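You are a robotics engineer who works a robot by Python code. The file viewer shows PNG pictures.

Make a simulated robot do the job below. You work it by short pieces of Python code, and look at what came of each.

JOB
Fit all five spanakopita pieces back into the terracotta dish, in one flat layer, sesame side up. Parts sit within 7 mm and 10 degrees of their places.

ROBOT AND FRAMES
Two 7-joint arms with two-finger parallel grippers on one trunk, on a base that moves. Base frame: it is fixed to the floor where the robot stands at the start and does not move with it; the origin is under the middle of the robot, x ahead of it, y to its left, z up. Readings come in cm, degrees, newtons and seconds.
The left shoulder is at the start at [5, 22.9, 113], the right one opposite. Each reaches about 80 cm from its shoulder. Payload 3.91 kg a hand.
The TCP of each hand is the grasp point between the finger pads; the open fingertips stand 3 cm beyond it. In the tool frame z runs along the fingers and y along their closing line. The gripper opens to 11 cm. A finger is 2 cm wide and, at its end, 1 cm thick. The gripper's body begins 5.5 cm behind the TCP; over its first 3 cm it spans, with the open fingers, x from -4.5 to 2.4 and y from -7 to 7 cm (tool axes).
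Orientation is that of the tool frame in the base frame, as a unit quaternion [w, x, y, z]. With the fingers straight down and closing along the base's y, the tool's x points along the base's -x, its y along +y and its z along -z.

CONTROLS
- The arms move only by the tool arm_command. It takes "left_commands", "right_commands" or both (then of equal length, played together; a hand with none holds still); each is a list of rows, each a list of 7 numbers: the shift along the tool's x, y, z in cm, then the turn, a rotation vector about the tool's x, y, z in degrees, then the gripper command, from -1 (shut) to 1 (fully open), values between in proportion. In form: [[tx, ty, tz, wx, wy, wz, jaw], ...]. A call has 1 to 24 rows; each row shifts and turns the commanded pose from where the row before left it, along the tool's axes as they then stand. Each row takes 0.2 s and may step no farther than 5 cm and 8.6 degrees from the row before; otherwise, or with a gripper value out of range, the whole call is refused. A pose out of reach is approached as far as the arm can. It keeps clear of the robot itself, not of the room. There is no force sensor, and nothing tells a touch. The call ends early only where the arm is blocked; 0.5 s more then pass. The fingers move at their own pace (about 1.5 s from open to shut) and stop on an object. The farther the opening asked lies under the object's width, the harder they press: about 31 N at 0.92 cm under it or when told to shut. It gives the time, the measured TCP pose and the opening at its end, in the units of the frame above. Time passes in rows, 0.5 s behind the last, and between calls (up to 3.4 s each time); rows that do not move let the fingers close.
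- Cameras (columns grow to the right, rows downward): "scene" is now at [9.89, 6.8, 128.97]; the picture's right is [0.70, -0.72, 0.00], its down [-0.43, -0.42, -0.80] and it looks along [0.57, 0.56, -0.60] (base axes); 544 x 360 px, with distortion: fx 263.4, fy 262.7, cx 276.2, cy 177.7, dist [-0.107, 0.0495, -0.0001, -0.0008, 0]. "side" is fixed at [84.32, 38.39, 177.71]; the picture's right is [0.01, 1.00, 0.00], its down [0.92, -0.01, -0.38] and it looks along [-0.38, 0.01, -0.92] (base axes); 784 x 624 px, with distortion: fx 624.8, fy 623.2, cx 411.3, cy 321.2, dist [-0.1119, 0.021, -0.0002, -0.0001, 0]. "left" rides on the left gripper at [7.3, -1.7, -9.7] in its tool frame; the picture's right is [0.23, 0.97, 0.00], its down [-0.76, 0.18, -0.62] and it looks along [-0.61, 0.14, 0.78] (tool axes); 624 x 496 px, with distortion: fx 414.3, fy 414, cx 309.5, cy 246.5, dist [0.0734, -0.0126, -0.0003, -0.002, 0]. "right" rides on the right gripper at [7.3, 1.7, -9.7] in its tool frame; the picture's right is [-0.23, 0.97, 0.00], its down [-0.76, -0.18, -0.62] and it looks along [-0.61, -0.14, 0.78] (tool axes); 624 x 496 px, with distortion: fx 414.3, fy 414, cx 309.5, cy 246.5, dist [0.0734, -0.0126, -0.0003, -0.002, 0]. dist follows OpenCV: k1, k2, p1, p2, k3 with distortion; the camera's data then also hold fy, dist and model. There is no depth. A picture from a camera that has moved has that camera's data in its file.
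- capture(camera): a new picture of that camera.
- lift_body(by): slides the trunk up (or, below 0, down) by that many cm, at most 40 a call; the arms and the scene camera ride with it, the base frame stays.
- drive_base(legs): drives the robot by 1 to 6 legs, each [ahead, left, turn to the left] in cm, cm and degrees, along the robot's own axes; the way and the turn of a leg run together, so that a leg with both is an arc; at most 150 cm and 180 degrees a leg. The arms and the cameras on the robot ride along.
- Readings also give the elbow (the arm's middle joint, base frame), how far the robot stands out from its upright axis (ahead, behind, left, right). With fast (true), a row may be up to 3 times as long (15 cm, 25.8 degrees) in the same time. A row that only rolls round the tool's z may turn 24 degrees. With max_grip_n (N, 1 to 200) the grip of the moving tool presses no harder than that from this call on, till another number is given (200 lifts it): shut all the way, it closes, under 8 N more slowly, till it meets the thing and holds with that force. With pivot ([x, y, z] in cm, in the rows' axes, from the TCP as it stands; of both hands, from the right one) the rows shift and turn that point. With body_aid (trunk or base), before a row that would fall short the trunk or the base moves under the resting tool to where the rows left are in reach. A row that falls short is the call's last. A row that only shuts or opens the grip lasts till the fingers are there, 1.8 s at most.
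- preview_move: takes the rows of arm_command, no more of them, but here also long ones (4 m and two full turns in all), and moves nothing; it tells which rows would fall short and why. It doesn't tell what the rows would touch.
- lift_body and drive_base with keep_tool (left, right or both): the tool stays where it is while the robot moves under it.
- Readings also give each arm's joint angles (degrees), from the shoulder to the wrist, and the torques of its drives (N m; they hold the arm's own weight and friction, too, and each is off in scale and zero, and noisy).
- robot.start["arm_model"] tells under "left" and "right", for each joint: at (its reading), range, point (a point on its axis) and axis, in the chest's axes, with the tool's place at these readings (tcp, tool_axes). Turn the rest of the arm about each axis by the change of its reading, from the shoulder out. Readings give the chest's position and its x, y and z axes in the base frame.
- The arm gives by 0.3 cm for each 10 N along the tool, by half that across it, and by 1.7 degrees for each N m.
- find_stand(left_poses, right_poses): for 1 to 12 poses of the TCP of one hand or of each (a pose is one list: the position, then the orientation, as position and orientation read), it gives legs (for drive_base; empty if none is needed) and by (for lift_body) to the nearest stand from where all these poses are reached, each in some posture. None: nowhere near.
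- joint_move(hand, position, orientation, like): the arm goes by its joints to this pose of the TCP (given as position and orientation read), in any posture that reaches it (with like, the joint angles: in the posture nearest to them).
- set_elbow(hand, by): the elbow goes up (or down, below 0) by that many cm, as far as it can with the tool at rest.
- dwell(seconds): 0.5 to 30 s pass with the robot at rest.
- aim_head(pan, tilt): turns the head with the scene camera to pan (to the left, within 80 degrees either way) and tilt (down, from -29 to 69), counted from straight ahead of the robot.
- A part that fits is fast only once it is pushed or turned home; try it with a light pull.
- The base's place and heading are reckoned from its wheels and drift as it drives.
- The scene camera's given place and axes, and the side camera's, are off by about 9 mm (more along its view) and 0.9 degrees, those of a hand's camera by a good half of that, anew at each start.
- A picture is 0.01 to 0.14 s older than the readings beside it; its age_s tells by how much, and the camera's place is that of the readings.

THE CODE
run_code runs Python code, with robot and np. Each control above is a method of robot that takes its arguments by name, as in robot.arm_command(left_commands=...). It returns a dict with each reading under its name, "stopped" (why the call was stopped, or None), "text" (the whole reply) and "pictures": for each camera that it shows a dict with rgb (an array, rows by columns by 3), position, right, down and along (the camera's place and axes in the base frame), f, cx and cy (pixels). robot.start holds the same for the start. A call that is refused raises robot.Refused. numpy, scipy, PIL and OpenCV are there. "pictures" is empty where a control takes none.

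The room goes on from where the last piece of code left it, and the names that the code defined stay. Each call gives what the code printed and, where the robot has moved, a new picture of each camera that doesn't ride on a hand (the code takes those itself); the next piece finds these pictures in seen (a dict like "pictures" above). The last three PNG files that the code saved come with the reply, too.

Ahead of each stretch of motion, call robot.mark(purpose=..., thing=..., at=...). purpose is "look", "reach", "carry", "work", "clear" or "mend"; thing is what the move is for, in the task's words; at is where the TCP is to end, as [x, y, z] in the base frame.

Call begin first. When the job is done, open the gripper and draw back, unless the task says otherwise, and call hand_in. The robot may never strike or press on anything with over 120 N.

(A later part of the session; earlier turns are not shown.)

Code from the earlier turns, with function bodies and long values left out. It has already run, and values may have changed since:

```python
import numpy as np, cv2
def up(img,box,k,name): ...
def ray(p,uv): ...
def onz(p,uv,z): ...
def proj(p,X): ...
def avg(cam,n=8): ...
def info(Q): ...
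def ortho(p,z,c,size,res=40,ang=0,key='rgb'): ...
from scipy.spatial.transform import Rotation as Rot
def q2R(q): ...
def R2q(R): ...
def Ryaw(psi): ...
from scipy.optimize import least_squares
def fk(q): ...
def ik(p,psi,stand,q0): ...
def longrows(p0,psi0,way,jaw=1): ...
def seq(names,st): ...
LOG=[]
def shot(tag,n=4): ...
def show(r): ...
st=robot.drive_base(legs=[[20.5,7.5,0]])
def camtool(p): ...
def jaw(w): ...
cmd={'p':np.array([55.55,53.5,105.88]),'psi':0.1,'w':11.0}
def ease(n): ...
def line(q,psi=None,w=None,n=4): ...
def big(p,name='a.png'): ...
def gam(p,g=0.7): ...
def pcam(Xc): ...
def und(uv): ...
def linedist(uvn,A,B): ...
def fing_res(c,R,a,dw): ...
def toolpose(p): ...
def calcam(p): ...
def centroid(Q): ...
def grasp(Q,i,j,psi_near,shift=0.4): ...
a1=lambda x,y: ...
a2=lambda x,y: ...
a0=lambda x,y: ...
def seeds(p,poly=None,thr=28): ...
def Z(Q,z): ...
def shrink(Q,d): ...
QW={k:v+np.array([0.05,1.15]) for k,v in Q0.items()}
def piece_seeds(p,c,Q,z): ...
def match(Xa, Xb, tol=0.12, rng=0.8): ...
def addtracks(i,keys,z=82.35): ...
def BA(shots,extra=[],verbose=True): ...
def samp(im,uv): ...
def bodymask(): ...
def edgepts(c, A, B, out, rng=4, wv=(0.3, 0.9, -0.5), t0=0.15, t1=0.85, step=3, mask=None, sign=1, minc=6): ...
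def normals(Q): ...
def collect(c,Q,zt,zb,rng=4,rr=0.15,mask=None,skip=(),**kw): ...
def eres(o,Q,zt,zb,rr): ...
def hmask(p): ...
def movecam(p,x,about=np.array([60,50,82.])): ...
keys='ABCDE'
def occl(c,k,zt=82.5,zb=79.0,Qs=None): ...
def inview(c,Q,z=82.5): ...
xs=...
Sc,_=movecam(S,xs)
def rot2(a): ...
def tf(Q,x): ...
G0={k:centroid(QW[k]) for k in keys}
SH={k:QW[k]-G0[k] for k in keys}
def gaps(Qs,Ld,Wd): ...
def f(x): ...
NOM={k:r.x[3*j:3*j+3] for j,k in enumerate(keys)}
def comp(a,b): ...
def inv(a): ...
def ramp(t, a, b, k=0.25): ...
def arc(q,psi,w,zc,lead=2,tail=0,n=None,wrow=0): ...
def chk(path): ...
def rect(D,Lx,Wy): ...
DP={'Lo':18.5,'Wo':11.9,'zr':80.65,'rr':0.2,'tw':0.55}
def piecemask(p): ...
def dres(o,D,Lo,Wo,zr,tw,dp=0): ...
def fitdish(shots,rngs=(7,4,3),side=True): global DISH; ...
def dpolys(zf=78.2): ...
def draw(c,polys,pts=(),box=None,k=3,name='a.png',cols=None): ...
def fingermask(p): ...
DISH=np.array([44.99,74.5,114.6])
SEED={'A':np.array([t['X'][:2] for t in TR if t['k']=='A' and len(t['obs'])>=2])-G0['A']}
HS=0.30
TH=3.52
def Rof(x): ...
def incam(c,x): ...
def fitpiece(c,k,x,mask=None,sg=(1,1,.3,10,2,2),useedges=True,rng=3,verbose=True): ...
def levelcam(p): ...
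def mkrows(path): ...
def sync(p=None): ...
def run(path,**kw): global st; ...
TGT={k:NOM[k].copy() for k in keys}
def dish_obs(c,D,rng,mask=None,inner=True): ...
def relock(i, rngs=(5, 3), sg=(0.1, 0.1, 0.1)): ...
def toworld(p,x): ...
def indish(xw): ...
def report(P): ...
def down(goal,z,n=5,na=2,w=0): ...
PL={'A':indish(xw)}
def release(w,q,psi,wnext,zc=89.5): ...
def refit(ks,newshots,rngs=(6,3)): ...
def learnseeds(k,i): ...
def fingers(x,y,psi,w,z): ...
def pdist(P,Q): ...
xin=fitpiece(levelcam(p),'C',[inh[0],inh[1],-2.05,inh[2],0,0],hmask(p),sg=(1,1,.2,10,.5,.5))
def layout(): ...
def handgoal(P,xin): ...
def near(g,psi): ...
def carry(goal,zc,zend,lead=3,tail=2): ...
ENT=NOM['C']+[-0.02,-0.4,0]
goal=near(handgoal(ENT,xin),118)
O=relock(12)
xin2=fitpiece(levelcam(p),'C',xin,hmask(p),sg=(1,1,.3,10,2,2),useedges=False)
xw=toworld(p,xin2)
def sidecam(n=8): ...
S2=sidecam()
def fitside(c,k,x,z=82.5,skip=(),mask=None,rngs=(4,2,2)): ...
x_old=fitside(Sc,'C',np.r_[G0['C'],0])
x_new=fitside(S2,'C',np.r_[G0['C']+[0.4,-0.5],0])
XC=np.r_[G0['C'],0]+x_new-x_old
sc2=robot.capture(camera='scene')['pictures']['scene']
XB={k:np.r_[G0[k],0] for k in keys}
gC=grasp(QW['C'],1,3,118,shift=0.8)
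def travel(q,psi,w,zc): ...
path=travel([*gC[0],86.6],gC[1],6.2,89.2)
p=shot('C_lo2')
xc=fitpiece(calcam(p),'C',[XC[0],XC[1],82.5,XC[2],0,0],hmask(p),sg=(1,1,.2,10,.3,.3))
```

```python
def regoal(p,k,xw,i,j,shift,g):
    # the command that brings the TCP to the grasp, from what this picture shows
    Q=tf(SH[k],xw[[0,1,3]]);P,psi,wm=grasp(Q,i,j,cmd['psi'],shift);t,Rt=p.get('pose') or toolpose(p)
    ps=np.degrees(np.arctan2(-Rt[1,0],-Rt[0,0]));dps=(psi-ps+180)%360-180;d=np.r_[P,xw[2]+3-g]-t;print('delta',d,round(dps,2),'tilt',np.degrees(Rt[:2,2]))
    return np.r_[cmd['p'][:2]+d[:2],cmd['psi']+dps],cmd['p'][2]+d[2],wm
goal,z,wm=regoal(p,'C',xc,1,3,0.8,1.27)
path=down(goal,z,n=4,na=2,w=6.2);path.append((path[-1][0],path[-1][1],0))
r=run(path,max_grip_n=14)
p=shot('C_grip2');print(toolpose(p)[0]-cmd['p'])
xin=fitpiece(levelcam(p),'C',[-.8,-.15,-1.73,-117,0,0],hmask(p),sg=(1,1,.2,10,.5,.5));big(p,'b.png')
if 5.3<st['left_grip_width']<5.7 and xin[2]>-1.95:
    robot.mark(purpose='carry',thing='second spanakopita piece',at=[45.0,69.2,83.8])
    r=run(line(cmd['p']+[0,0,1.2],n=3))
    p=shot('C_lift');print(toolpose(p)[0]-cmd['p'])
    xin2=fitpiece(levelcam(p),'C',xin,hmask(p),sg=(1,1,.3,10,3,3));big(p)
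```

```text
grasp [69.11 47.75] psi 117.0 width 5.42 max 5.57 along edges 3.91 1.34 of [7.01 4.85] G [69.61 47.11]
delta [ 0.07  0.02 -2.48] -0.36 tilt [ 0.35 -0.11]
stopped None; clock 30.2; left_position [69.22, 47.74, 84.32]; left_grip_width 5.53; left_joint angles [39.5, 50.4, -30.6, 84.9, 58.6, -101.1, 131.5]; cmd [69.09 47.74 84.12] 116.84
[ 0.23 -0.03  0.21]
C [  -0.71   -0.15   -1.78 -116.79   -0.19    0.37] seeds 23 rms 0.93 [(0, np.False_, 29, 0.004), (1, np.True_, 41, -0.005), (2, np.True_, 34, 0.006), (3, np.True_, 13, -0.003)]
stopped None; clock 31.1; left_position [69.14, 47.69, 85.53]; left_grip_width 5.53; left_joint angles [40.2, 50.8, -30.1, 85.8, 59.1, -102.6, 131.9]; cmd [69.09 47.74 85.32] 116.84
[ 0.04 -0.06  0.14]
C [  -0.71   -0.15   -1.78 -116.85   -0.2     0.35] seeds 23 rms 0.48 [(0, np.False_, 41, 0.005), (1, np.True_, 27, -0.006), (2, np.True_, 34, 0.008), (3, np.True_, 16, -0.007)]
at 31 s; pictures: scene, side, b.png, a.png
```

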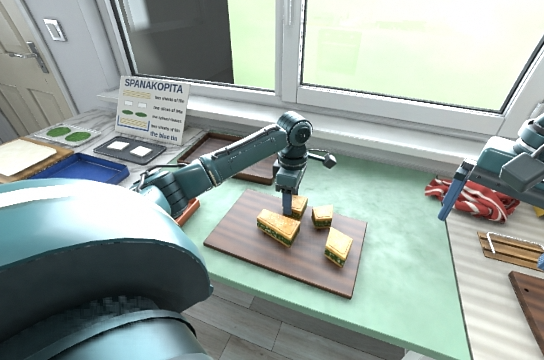

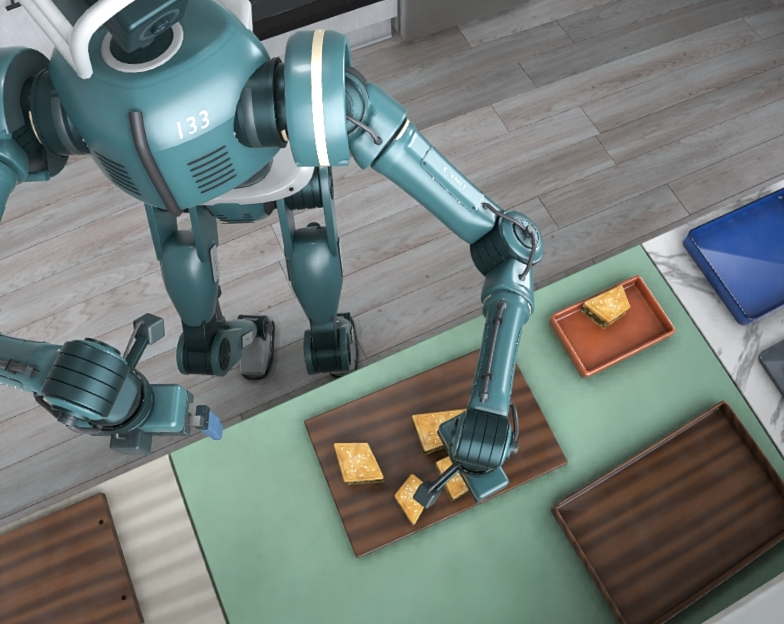

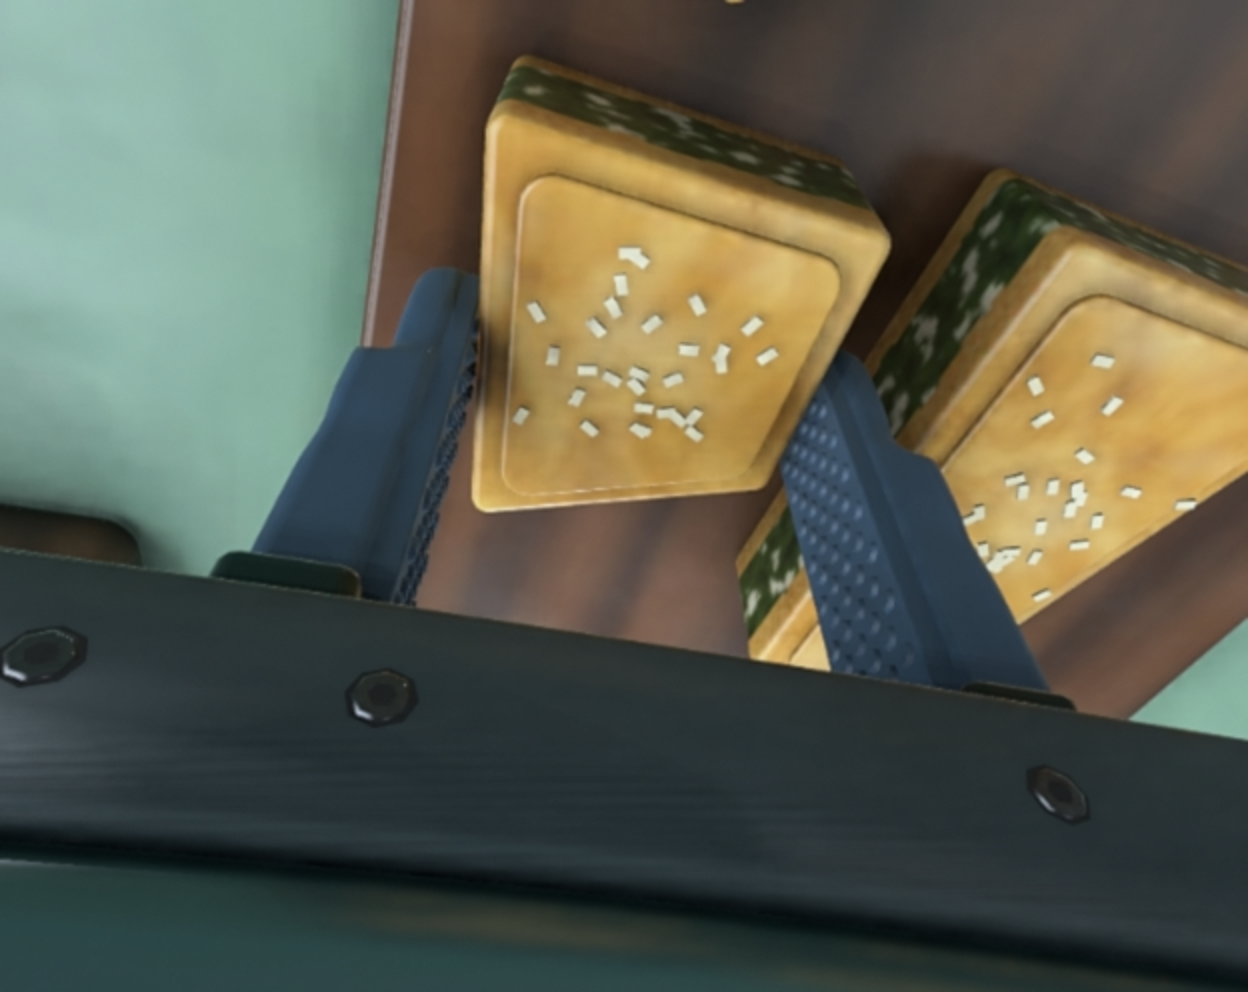

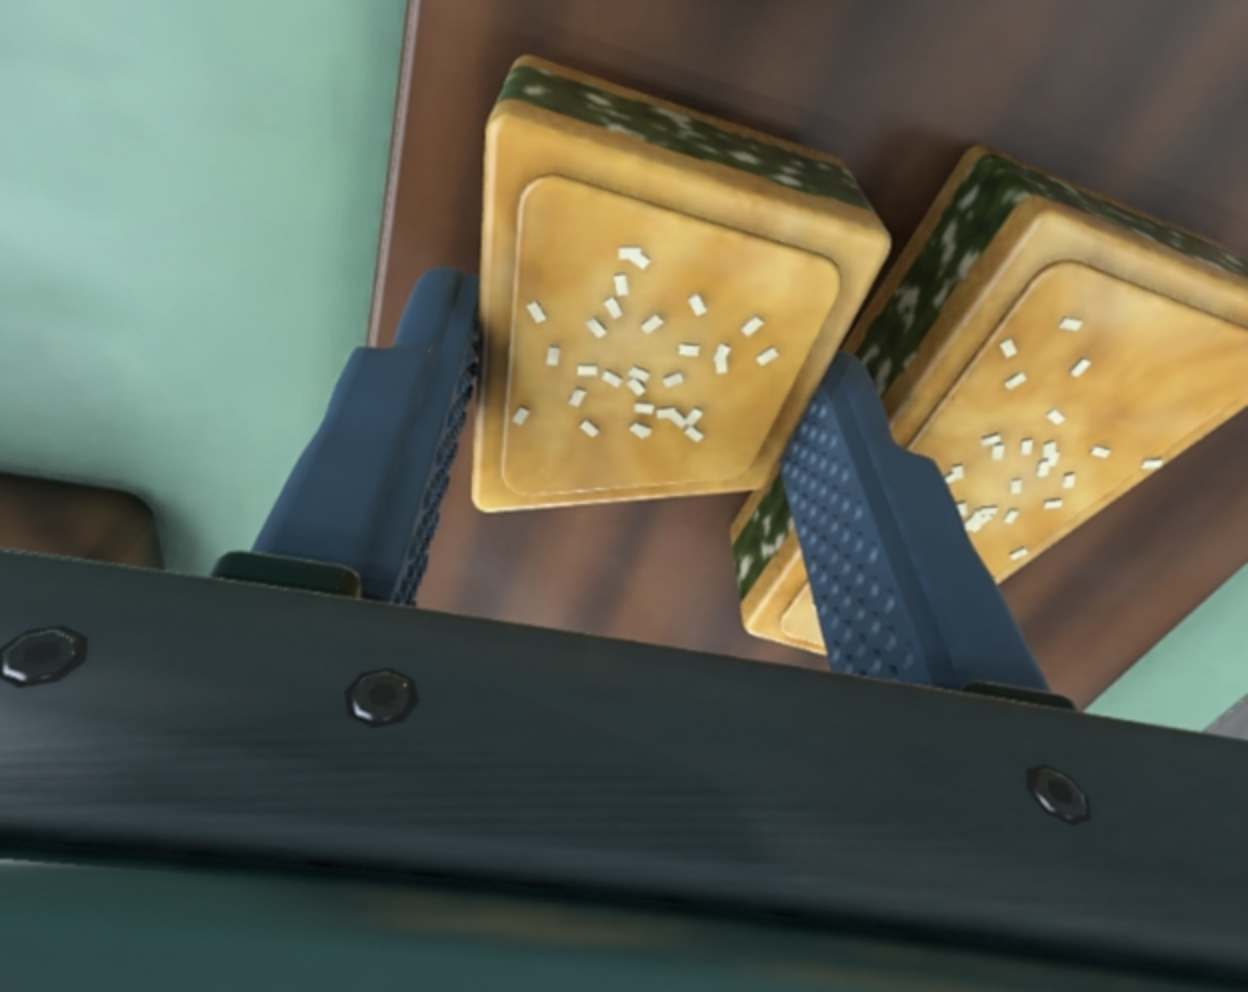

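```python
goal=near(handgoal(ENT,xin),118);print(goal)
path=carry(goal,90.8,88.2,lead=3);chk(path)
robot.mark(purpose='carry',thing='second spanakopita piece',at=[float(goal[0]),float(goal[1]),83.9])
r=run(path)
p=shot('C_c1b');print(toolpose(p)[0]-cmd['p'])
def look(k,xin,sg=(1,1,.3,10,2,2),name='a.png',useedges=False):
    p=LOG[-1];O=relock(len(LOG)-1)
    x2=fitpiece(levelcam(p),k,xin,hmask(p),sg=sg,useedges=useedges)
    xw=toworld(p,np.r_[x2[:4],xin[4:]]);print('top',xw[2].round(2),'tool tilt',np.degrees(p['pose'][1][:2,2]))
    xb=xw.copy();xb[:3]+=Rof(xw)@[0,0,-TH];P=indish(xb);report({**PL,k:P})
    draw(calcam(p),dpolys(78.5)[:2]+[Z(tf(SH[j],comp(DISH,PL[j])),82.05) for j in PL],[o['uv'] for o in O],None,2,name)
    return P,xw
P,xw=look('C',xin)
```

```text
[ 45.12  69.28 118.24]
17 max step 3.44 0.12 every row is in reach
stopped None; clock 34.8; left_position [45.18, 69.22, 88.05]; left_grip_width 5.53; left_joint angles [23.8, 114.1, -61.4, 95.9, 113.1, -54.2, 99.0]; cmd [45.12 69.28 88.2 ] 118.24
[ 0.16  0.01 -0.2 ]
relock [-0.04 -0.04  0.06] [(1, np.False_, 5, -0.019, 0.05), (2, np.True_, 50, 0.0, 0.004), (3, np.False_, 51, -0.001, 0.01)]
C [  -0.74   -0.16   -1.75 -117.21   -0.13   -0.29] seeds 23 rms 0.5 []
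top 86.31 tool tilt [ 0.67 -0.03]
A off nominal [-0.1   0.03 -0.26]
C off nominal [-0.16 -0.54 -0.39]
{'C0w': [0.1, 0.08], 'C3w': [0.86, 0.82], 'A3w': [0.33, 0.27], 'A0C2': [0.51, 0.49]}
at 35 s; pictures: scene, side, a.png
```

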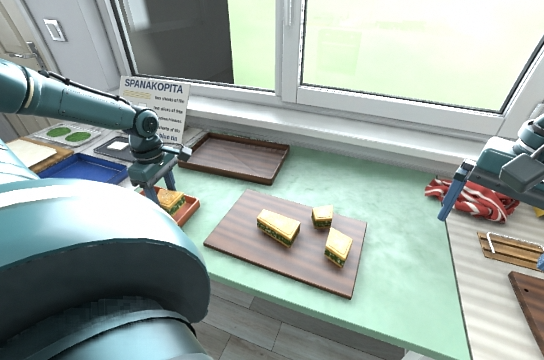

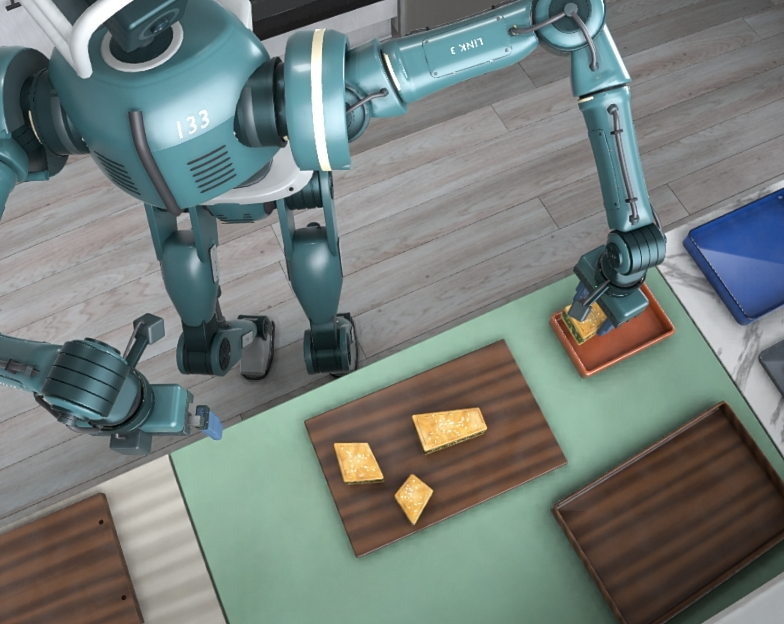

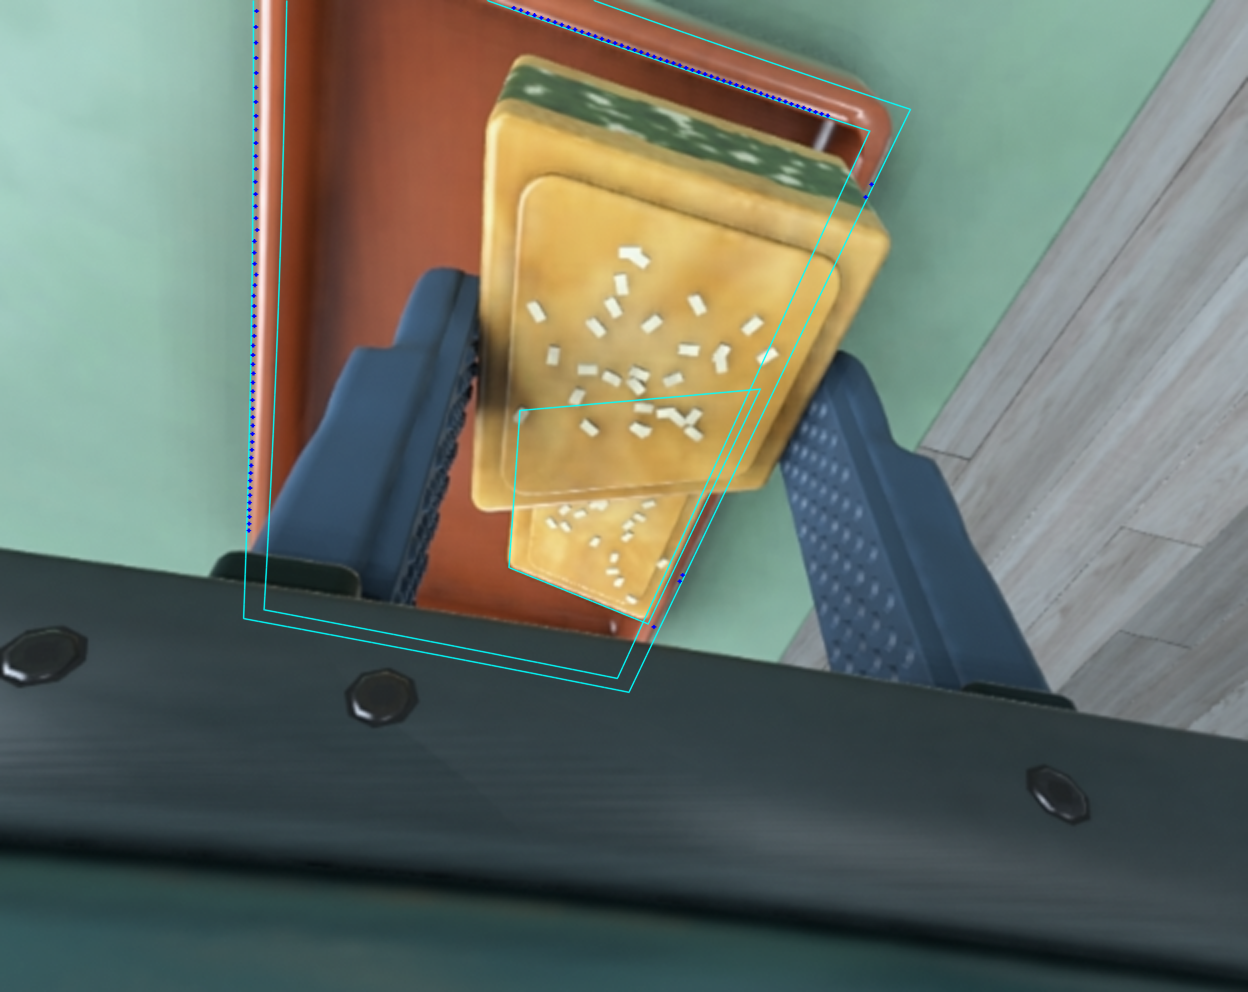

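```python
def look(k,xin,name='a.png',use2=False):
    p=LOG[-1];O=relock(len(LOG)-1)
    x2=fitpiece(levelcam(p),k,xin,hmask(p),sg=(1,1,.3,10,2,2),useedges=False);print('in-hand change',x2-xin)
    xw=toworld(p,x2 if use2 else xin);print('top',xw[2].round(2),'bottom',(xw[2]-TH).round(2),'tool tilt',np.degrees(p['pose'][1][:2,2]),'tcp err',p['pose'][0]-cmd['p'])
    xb=xw.copy();xb[:3]+=Rof(xw)@[0,0,-TH];P=indish(xb);report({**PL,k:P})
    draw(calcam(p),dpolys(78.5)[:2]+[Z(tf(SH[j],comp(DISH,PL[j])),82.05) for j in PL],[o['uv'] for o in O],None,2,name)
    return P,xw
def correct(P,T):
    # commanded hand pose that takes the piece from P to T (dish frame)
    h=np.r_[cmd['p'][:2],cmd['psi']];g=comp(comp(comp(DISH,T),inv(comp(DISH,P))),h);return near(g,cmd['psi'])
def untilt(tx,ty):
    cmd['R']=Rot.from_rotvec([ty,-tx,0],degrees=True).as_matrix()@Ryaw(cmd['psi']);print('assumed tilt',np.degrees(cmd['R'][:2,2]))
P,xw=look('C',xin)
untilt(0.5,0)
P2=P.copy();P2[:2]+=rot2(-DISH[2])@np.array([-np.radians(0.5)*5.3,0])
goal=correct(P2,NOM['C']+[0,-0.4,0]);print(goal,cmd['p'])
r=run(down(goal,cmd['p'][2]-(xw[2]-TH-81.05),n=3,na=2))
p=shot('C_c2');P,xw=look('C',xin)
```

```text
relock [-0.04 -0.04  0.06] [(1, np.False_, 5, -0.019, 0.05), (2, np.True_, 50, 0.0, 0.004), (3, np.False_, 51, -0.001, 0.01)]
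C [  -0.74   -0.16   -1.75 -117.21   -0.13   -0.29] seeds 23 rms 0.5 []
in-hand change [-0.03 -0.01  0.03 -0.43  0.06 -0.66]
top 86.28 bottom 82.76 tool tilt [ 0.67 -0.03] tcp err [ 0.13 -0.04 -0.15]
A off nominal [-0.1   0.03 -0.26]
C off nominal [-0.13 -0.53  0.04]
{'C0w': [0.1, 0.13], 'C3w': [0.84, 0.83], 'A3w': [0.33, 0.27], 'A0C2': [0.45, 0.47]}
assumed tilt [0.5 0. ]
[ 44.99  69.35 118.2 ] [45.12 69.28 88.2 ]
stopped None; clock 35.9; left_position [45.25, 69.35, 86.35]; left_grip_width 5.53; left_joint angles [22.7, 112.0, -62.0, 94.8, 111.8, -53.2, 99.5]; cmd [44.99 69.35 86.49] 118.2
relock [-0.1  -0.03 -0.04] [(2, np.True_, 46, -0.0, 0.05), (3, np.False_, 48, 0.001, 0.006)]
C [  -0.73   -0.15   -1.77 -116.92   -0.41    0.29] seeds 23 rms 0.44 []
in-hand change [-0.02 -0.    0.01 -0.13 -0.22 -0.08]
top 84.57 bottom 81.05 tool tilt [-0.11 -0.  ] tcp err [ 0.19 -0.   -0.14]
A off nominal [-0.1   0.03 -0.26]
C off nominal [ 0.01 -0.45 -0.01]
{'C0w': [0.25, 0.28], 'C3w': [0.76, 0.74], 'A3w': [0.33, 0.27], 'A0C2': [0.29, 0.3]}
at 36 s; pictures: scene, side, a.png
```

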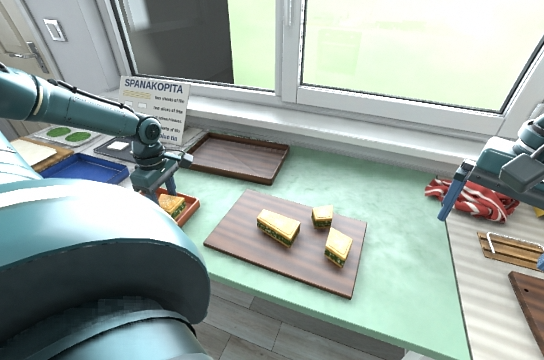

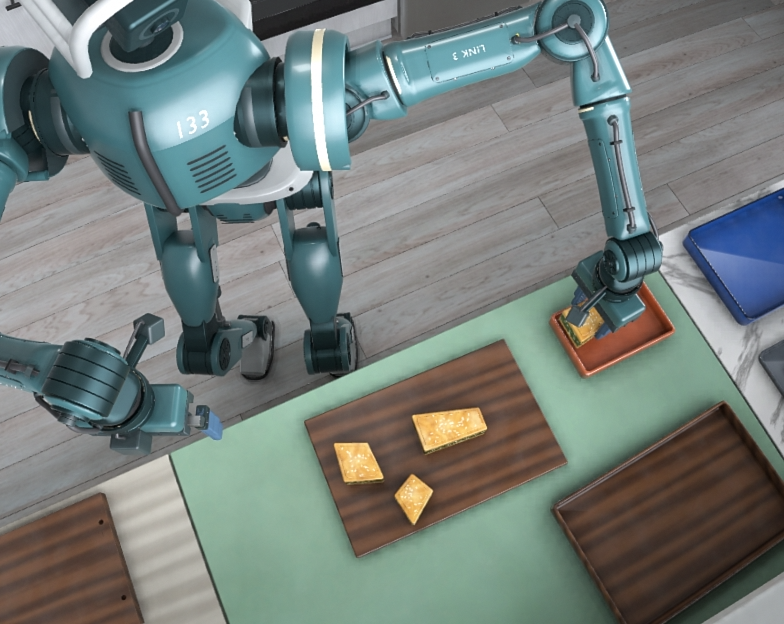

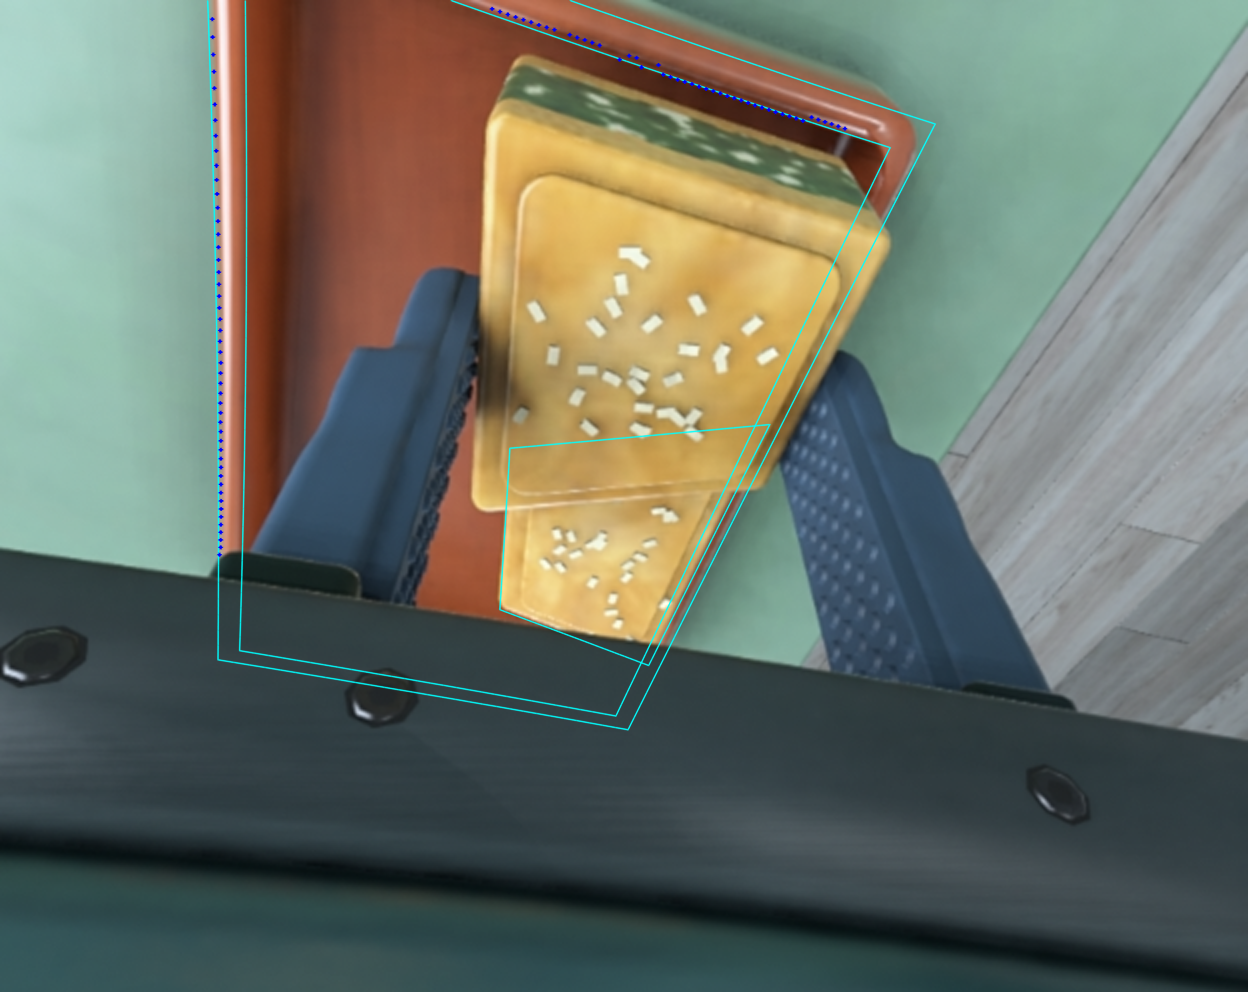

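```python
ZT=82.04
def heldmask(p,k,xin):
    c=levelcam(p);R=Rof(xin);X=np.r_[Z(SH[k],0.3),Z(SH[k],-TH)]@R.T+xin[:3];m=np.zeros((496,624),np.uint8)
    cv2.fillConvexPoly(m,cv2.convexHull(proj(c,X).round().astype(np.int32)),1);return cv2.dilate(m,np.ones((7,7),np.uint8))>0
def placedmask(c,skip=None):
    return occl(c,skip,ZT,80.5,{j:tf(SH[j],comp(DISH,PL[j])) for j in PL})
def relock2(i,held=None,rngs=(5,3),sg=(.1,.1,.1),inner=False,use=None):
    p=LOG[i];t0,Rt=toolpose(p);p['pose']=(t0,Rt);hm=hmask(p)
    if held: hm=hm|heldmask(p,*held)
    for rng in rngs:
        c=calcam(p);O=dish_obs(c,DISH,rng,hm|placedmask(c),inner=inner);base=p['pose'][0]-t0;UV=[];XX=[]
        for k in (use if use is not None else PL):
            if k not in SEED or (held and k==held[0]): continue
            xw=comp(DISH,PL[k]);Q=tf(SH[k],xw)
            if not inview(c,Q,ZT): continue
            sd=piece_seeds(p,c,Q,ZT+HS)
            if len(sd): sd=sd[~hm[sd[:,1].astype(int),sd[:,0].astype(int)]]
            if len(sd)<4: continue
            Sw=tf(SEED[k],xw)
            for a,b in match(onz(c,sd[:,:2],ZT+HS)[:,:2],Sw,rng=0.5): UV.append(sd[a,:2]);XX.append(np.r_[Sw[b],ZT+HS])
        UV=np.array(UV).reshape(-1,2);XX=np.array(XX).reshape(-1,3)
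        res=lambda d:[dres(o,DISH,DP['Lo'],DP['Wo'],DP['zr'],DP['tw'],d-base) for o in O]
        rs=lambda d:(proj(c,XX-(d-base))-UV) if len(XX) else np.zeros((0,2))
        r=least_squares(lambda d:np.concatenate([e/0.025*min(1,np.sqrt(4/len(e))) for e in res(d)]+[rs(d).ravel()/0.6*min(1,np.sqrt(5/max(1,len(XX)))),d/sg]),base,loss='soft_l1')
        p['pose']=(t0+r.x,Rt)
    print('relock',r.x,[(o['i'],bool(o['inn']),len(e),float(e.mean().round(3)),float(e.std().round(3))) for o,e in zip(O,res(r.x))],'seeds',len(XX),(np.median(rs(r.x),0),rs(r.x).std(0)) if len(XX) else '')
    return O
def profile(p,edge,ts,z,rngcm=(-1.0,1.0)):
    c=calcam(p);Qi=shrink(rect(DISH,DP['Lo'],DP['Wo']),DP['tw']);e,n=normals(Qi);ds=np.arange(rngcm[0],rngcm[1],0.04)
    P=np.array([[np.r_[Qi[edge]+(Qi[(edge+1)%4]-Qi[edge])*t+n[edge]*d,z] for d in ds] for t in ts])
    uv=proj(c,P.reshape(-1,3)).reshape(len(ts),len(ds),2);return ds,samp(p['f32'],uv).mean(0)
print([q['tag'] for q in LOG])
for i in (16,17):
    relock2(i,('C',xin))
    ds,pr=profile(LOG[i],2,np.linspace(.15,.45,10),DP['zr']-.15,(-.4,.9));print(np.c_[ds,pr].T.round(2)[0]);print(pr.T.round(0).astype(int))
c=calcam(LOG[17]);draw(c,dpolys(78.5)[:2],[],(330,0,480,120),8)
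xw=toworld(LOG[17],xin);xb=xw.copy();xb[:3]+=Rof(xw)@[0,0,-TH];P=indish(xb);report({**PL,'C':P});print(xb)
```

```text
['start', 'drive', 'A_hi', 'A_lo', 'A_grip', 'A_c1', 'A_c2', 'A_set', 'A_set2', 'A_rel', 'C_lo', 'C_grip', 'C_c1', 'C_lo2', 'C_grip2', 'C_lift', 'C_c1b', 'C_c2']
relock [-0.02 -0.08  0.07] [(1, False, 17, -0.013, 0.032), (3, False, 50, -0.001, 0.01)] seeds 9 (array([-0.11, -0.03]), array([0.09, 0.11]))
[-0.4  -0.36 -0.32 -0.28 -0.24 -0.2  -0.16 -0.12 -0.08 -0.04 -0.    0.04  0.08  0.12  0.16  0.2   0.24  0.28  0.32  0.36  0.4   0.44  0.48  0.52  0.56  0.6
  0.64  0.68  0.72  0.76  0.8   0.84  0.88]
[[ 99  98  96  94  92  89  88  87  88 107 121 141 177 155 146 154 161 172 170 162 161 158 154 148 145 142 136 130 125 121 115 105  93]
 [ 52  52  51  50  49  47  46  45  44  57  69  94 133 104  85  90  99 113 111 101  98  96  93  91  92  96 100 107 117 127 133 129 119]
 [ 35  35  33  33  32  31  30  29  26  38  50  80 123  88  63  65  76  92  90  79  74  72  69  68  69  74  77  85  95 107 114 111 104]]
relock [-0.1  -0.03 -0.04] [(1, False, 5, -0.001, 0.014), (3, False, 48, 0.003, 0.006)] seeds 16 (array([-0.09, -0.02]), array([0.08, 0.16]))
[-0.4  -0.36 -0.32 -0.28 -0.24 -0.2  -0.16 -0.12 -0.08 -0.04 -0.    0.04  0.08  0.12  0.16  0.2   0.24  0.28  0.32  0.36  0.4   0.44  0.48  0.52  0.56  0.6
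  0.64  0.68  0.72  0.76  0.8   0.84  0.88]
[[ 91  71  73  72  72  71  70  69  71  96 107  97 113 115 126 140 152 170 169 163 164 164 159 155 151 146 140 133 129 124 119 111  98]
 [ 59  36  37  36  36  36  35  34  33  50  57  52  71  67  71  80  94 115 113 101  99  99  97  95  96  98 101 106 116 126 134 134 124]
 [ 32  20  24  24  24  24  23  21  18  32  38  36  58  51  50  59  74  97  94  80  76  74  72  70  71  74  77  83  94 105 114 116 108]]
A off nominal [-0.1   0.03 -0.26]
C off nominal [ 0.02 -0.45 -0.01]
{'C0w': [0.26, 0.28], 'C3w': [0.76, 0.75], 'A3w': [0.33, 0.27], 'A0C2': [0.28, 0.3]}
[45.62 68.78 81.05  1.44 -0.19  0.48]
at 36 s; pictures: a.png
```

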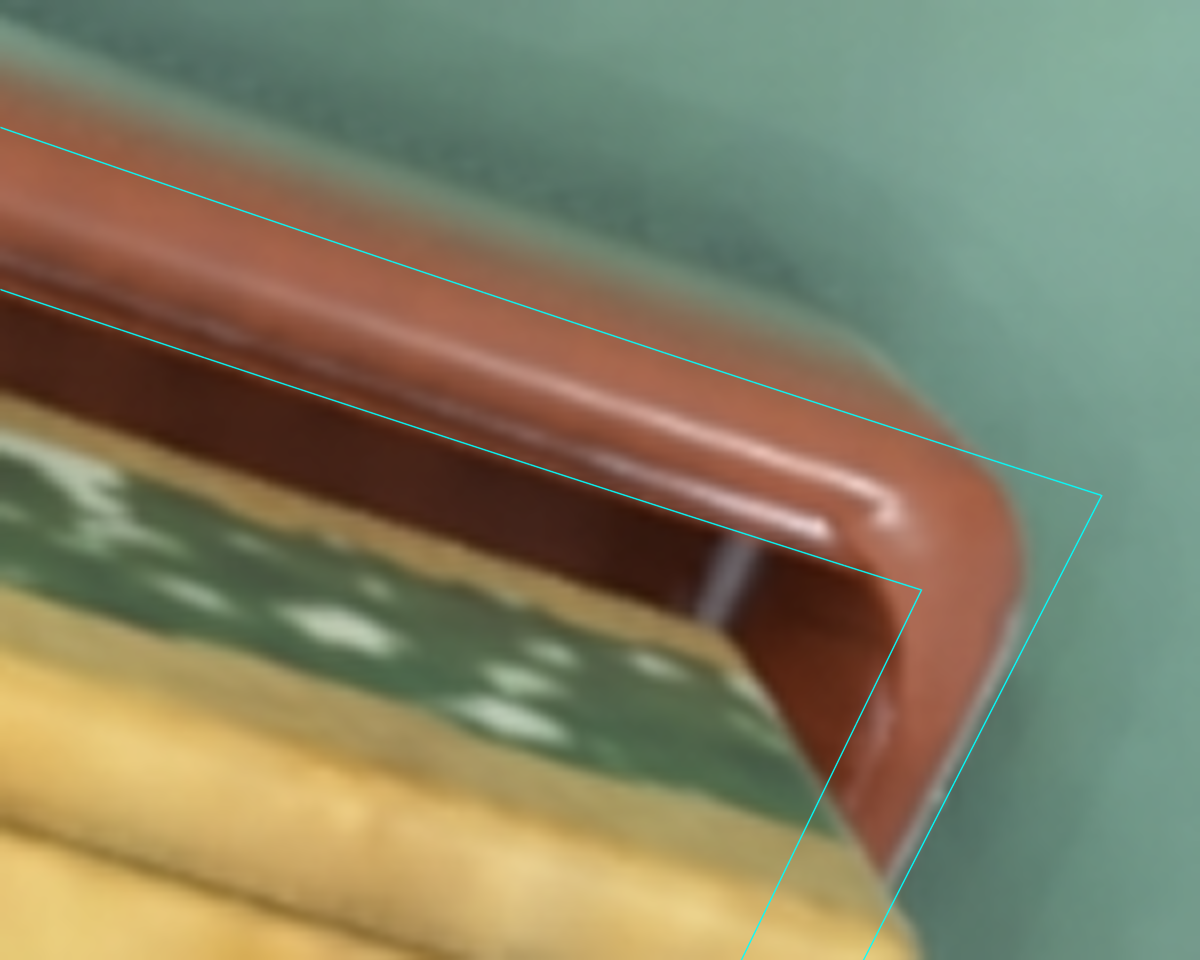

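```python
def look(k,xin,name='a.png',use2=False):
    p=LOG[-1];O=relock2(len(LOG)-1,(k,xin))
    x2=fitpiece(levelcam(p),k,xin,hmask(p),sg=(1,1,.3,10,2,2),useedges=False);print('in-hand change',x2-xin)
    xw=toworld(p,x2 if use2 else xin);print('top',xw[2].round(2),'bottom',(xw[2]-TH).round(2),'tool tilt',np.degrees(p['pose'][1][:2,2]),'tcp err',p['pose'][0]-cmd['p'])
    xb=xw.copy();xb[:3]+=Rof(xw)@[0,0,-TH];P=indish(xb);report({**PL,k:P})
    draw(calcam(p),dpolys(78.5)[:2]+[Z(tf(SH[j],comp(DISH,PL[j])),ZT) for j in PL],[o['uv'] for o in O],None,2,name)
    return P,xw
TGT['C']=NOM['C']+[-0.03,0.05,0];report({**PL,'C':TGT['C']})
goal=correct(P,TGT['C']);z=cmd['p'][2]-(xw[2]-TH-78.68)
n=5;t=np.arange(1,n+1.);a=ramp(t,1,5,0.3);b=ramp(t,0,4,0.3)
path=[(np.r_[cmd['p'][:2]+(goal[:2]-cmd['p'][:2])*a[i],cmd['p'][2]+(z-cmd['p'][2])*b[i]],cmd['psi']+(goal[2]-cmd['psi'])*a[i],0) for i in range(n)]
r=run(path)
p=shot('C_set');P,xw=look('C',xin)
```

```text
A off nominal [-0.1   0.03 -0.26]
C off nominal [-0.03  0.05  0.  ]
{'C0w': [0.21, 0.23], 'C3w': [0.26, 0.24], 'A3w': [0.33, 0.27], 'A0C2': [0.13, 0.15]}
stopped None; clock 37.1; left_position [44.72, 69.17, 83.98]; left_grip_width 5.53; left_joint angles [21.7, 110.1, -64.0, 94.6, 110.6, -49.9, 100.2]; cmd [44.56 69.1  84.12] 118.21
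relock [-0.01 -0.07  0.05] [(3, False, 40, -0.002, 0.01)] seeds 8 (array([ 0.04, -0.02]), array([0.1 , 0.12]))
C [  -0.72   -0.15   -1.78 -116.82   -0.46    0.56] seeds 23 rms 0.45 []
in-hand change [-0.01  0.    0.   -0.04 -0.26  0.19]
top 82.21 bottom 78.69 tool tilt [-0.15 -0.04] tcp err [ 0.2  -0.01 -0.13]
A off nominal [-0.1   0.03 -0.26]
C off nominal [-0.05  0.05  0.01]
{'C0w': [0.19, 0.22], 'C3w': [0.26, 0.25], 'A3w': [0.33, 0.27], 'A0C2': [0.15, 0.17]}
at 37 s; pictures: scene, side, a.png
```

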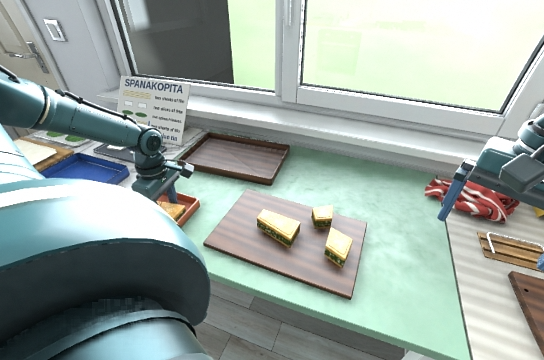

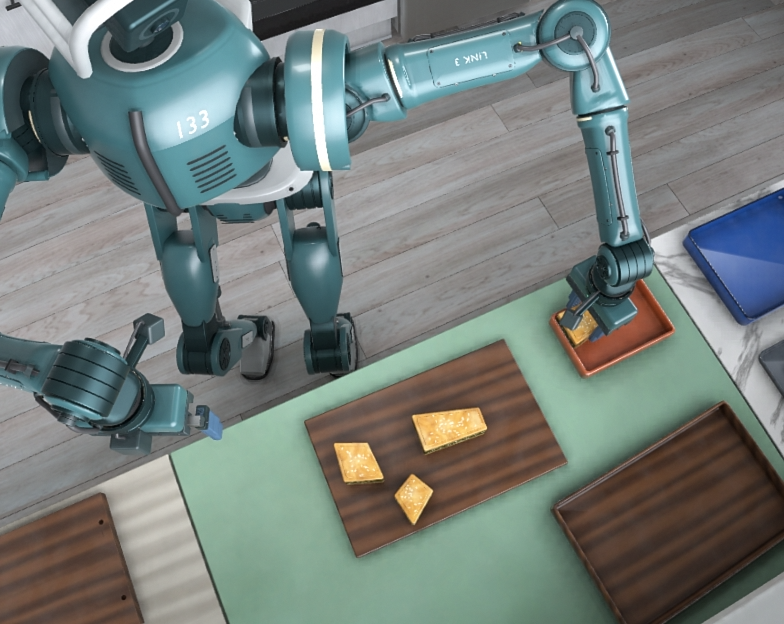

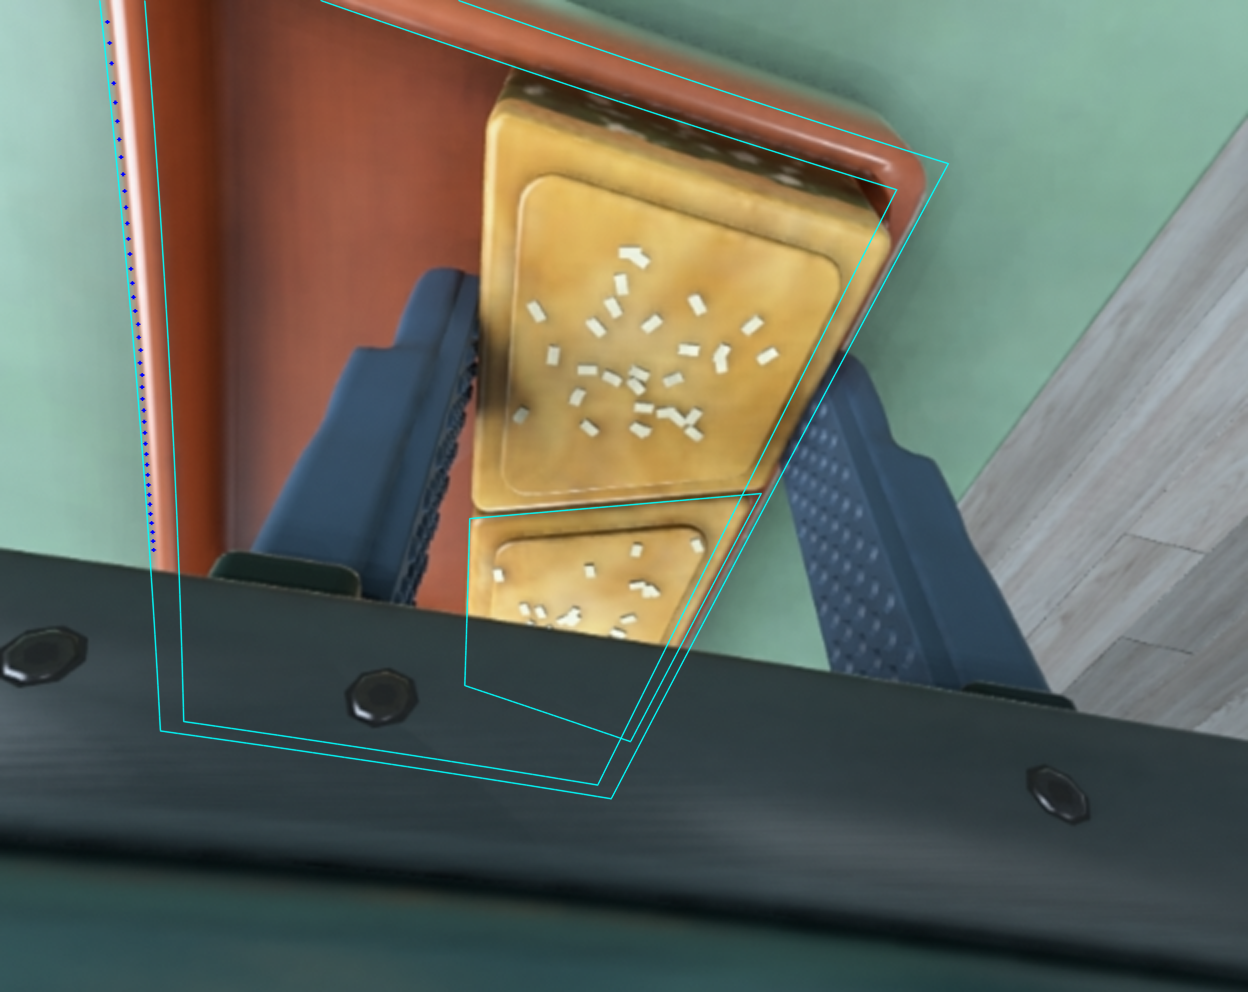

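```python
p0=cmd['p'].copy();ps=cmd['psi']
robot.mark(purpose='clear',thing='second spanakopita piece',at=[float(p0[0]),float(p0[1]),float(p0[2]+2.8)])
first=[(p0+[0,0,-.15],ps,0),(p0+[0,0,-.15],ps,6.5),(p0+[0,0,0.9],ps,6.5),(p0+[0,0,2.8],ps,6.5)]
r=run(first)
p=shot('C_rel');relock2(len(LOG)-1,use=['A']);x0=comp(DISH,P)
xa=fitpiece(calcam(p),'C',[x0[0],x0[1],ZT,x0[2],0,0],hmask(p),sg=(1,1,.1,10,.3,.3));PL['C']=indish(xa);report(PL);big(p)
for sh in (0,0.3,0.6):
    gE=grasp(QW['E'],1,3,92,shift=sh);hin=comp(inv(XB['E']),np.r_[gE[0],gE[1]])
    for off in (0,0.4):
        h=comp(NOM['E']+[off,-0.05,0],hin)
        print(off,[[round(float(pdist(f[:,:2],tf(SH[k],PL[k]))),2) for k in PL] for f in fingers(*h,gE[2]+0.7,0)],[(f[:,1].min()+5.45).round(2) for f in fingers(*h,gE[2]+0.7,0)])
```

```text
stopped None; clock 38.6; left_position [44.64, 69.1, 86.94]; left_grip_width 6.51; left_joint angles [23.1, 113.6, -62.7, 96.3, 112.5, -52.7, 99.4]; cmd [44.56 69.1  86.92] 118.21
relock [-0.02  0.   -0.04] [(1, False, 50, 0.001, 0.014), (3, False, 43, 0.002, 0.009)] seeds 21 (array([ 0.01, -0.01]), array([0.1 , 0.15]))
C [45.19 68.54 82.07  1.34 -0.04 -0.07] seeds 22 rms 0.39 [(1, np.True_, 43, -0.003), (2, np.True_, 29, -0.006), (3, np.True_, 29, -0.002)]
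A off nominal [-0.1   0.03 -0.26]
C off nominal [-0.02  0.04 -0.11]
{'C0w': [0.22, 0.23], 'C3w': [0.28, 0.25], 'A3w': [0.33, 0.27], 'A0C2': [0.14, 0.15]}
grasp [67.57 31.7 ] psi 91.8 width 5.81 max 5.89 along edges 1.99 1.59 of [6.   5.16] G [67.62 31.7 ]
0 [[1.89, 0.31], [3.28, 5.36]] [np.float64(2.82), np.float64(0.89)]
0.4 [[1.52, 0.36], [3.35, 5.75]] [np.float64(2.82), np.float64(0.89)]
grasp [67.56 32.  ] psi 91.8 width 5.78 max 5.86 along edges 2.29 1.29 of [6.   5.16] G [67.62 31.7 ]
0 [[1.7, 0.04], [3.01, 5.35]] [np.float64(3.11), np.float64(1.18)]
0.4 [[1.33, 0.09], [3.07, 5.73]] [np.float64(3.11), np.float64(1.18)]
grasp [67.55 32.3 ] psi 91.8 width 5.76 max 5.84 along edges 2.59 0.99 of [6.   5.16] G [67.62 31.7 ]
0 [[1.51, -0.24], [2.73, 5.33]] [np.float64(3.39), np.float64(1.48)]
0.4 [[1.14, -0.18], [2.79, 5.72]] [np.float64(3.39), np.float64(1.48)]
at 39 s; pictures: scene, side, a.png
```

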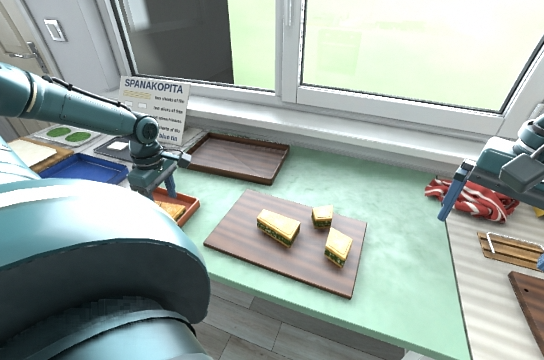

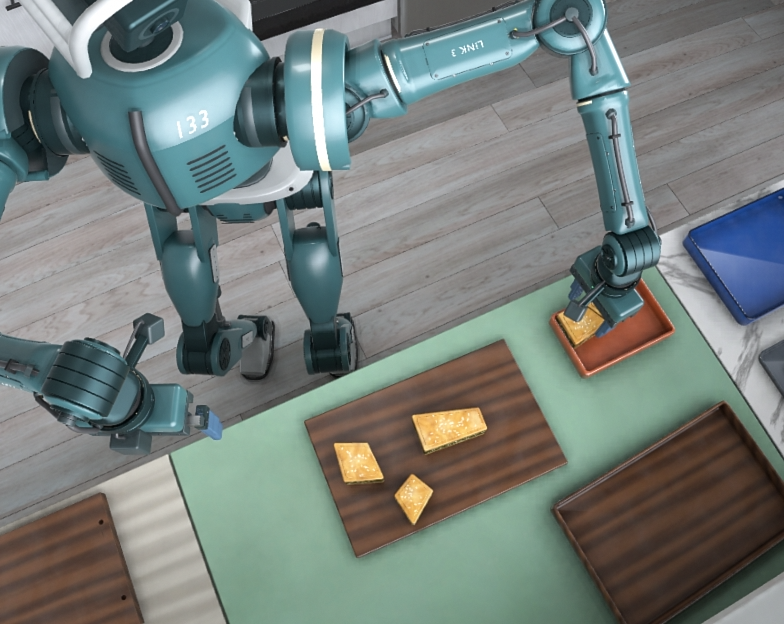

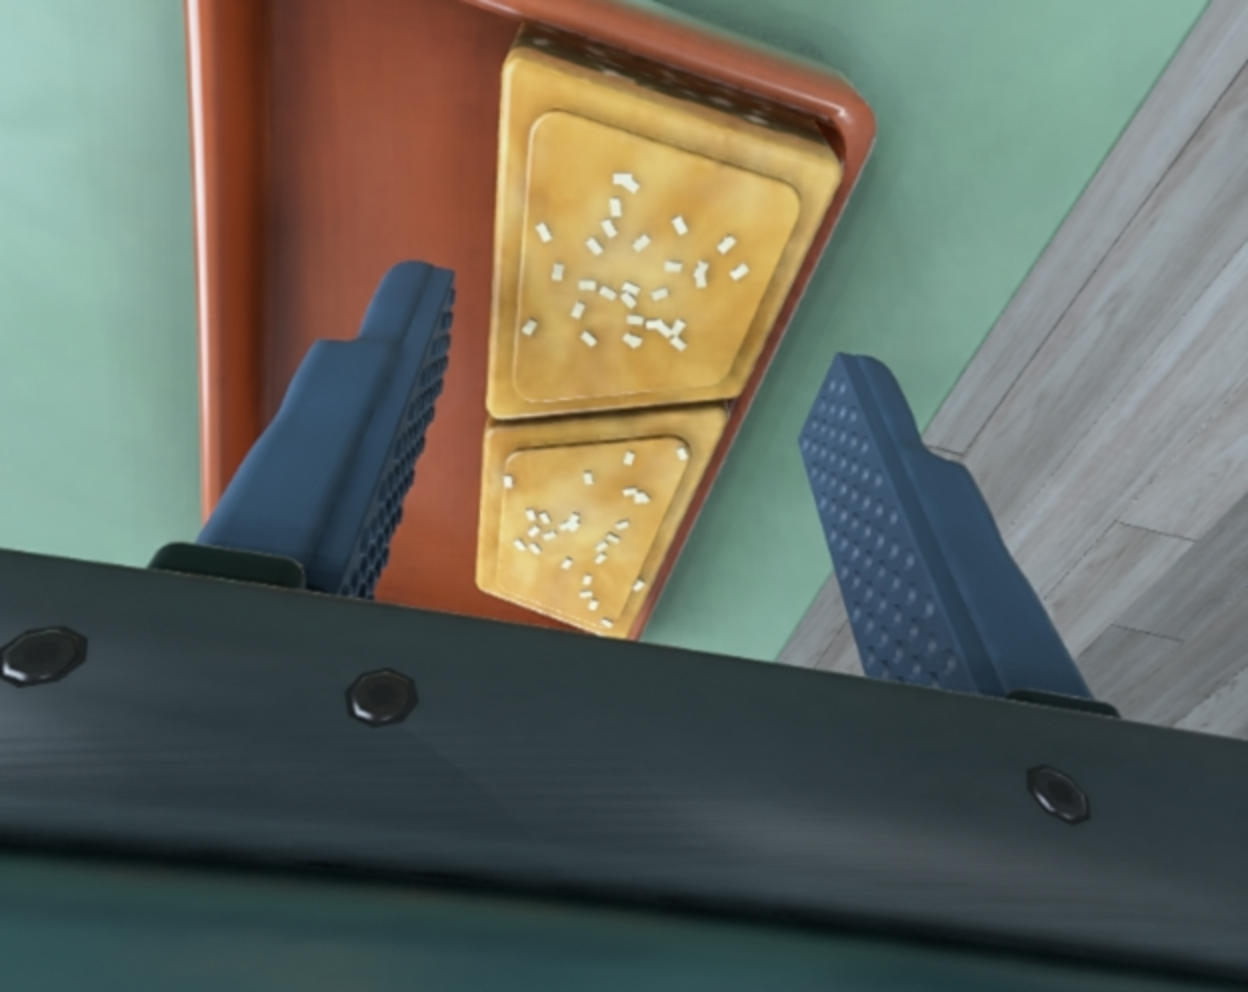

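```python
gE=grasp(QW['E'],1,3,92,shift=0.0)
path=travel([*gE[0],87.0],gE[1],7.2,89.2);chk(path)
robot.mark(purpose='reach',thing='third spanakopita piece',at=[float(gE[0][0]),float(gE[0][1]),83.7])
r=run(path)
p=shot('E_lo');iE=len(LOG)-1;print(toolpose(p)[0]-cmd['p'],st['left_elbow'])
draw(calcam(p),[Z(QW[k],82.5) for k in 'BDE']+[Z(QW['E'],79)],[],None,2)
```

```text
grasp [67.57 31.7 ] psi 91.8 width 5.81 max 5.89 along edges 1.99 1.59 of [6.   5.16] G [67.62 31.7 ]
18 max step 3.59 1.76 every row is in reach
stopped None; clock 42.6; left_position [67.52, 31.64, 87.02]; left_grip_width 7.22; left_joint angles [54.3, 44.2, -54.1, 99.4, 66.7, -102.3, 135.9]; cmd [67.57 31.7  87.  ] 91.85
[-0.04 -0.1  -0.04] [45.14, 50.97, 100.11]
at 43 s; pictures: scene, side, a.png
```

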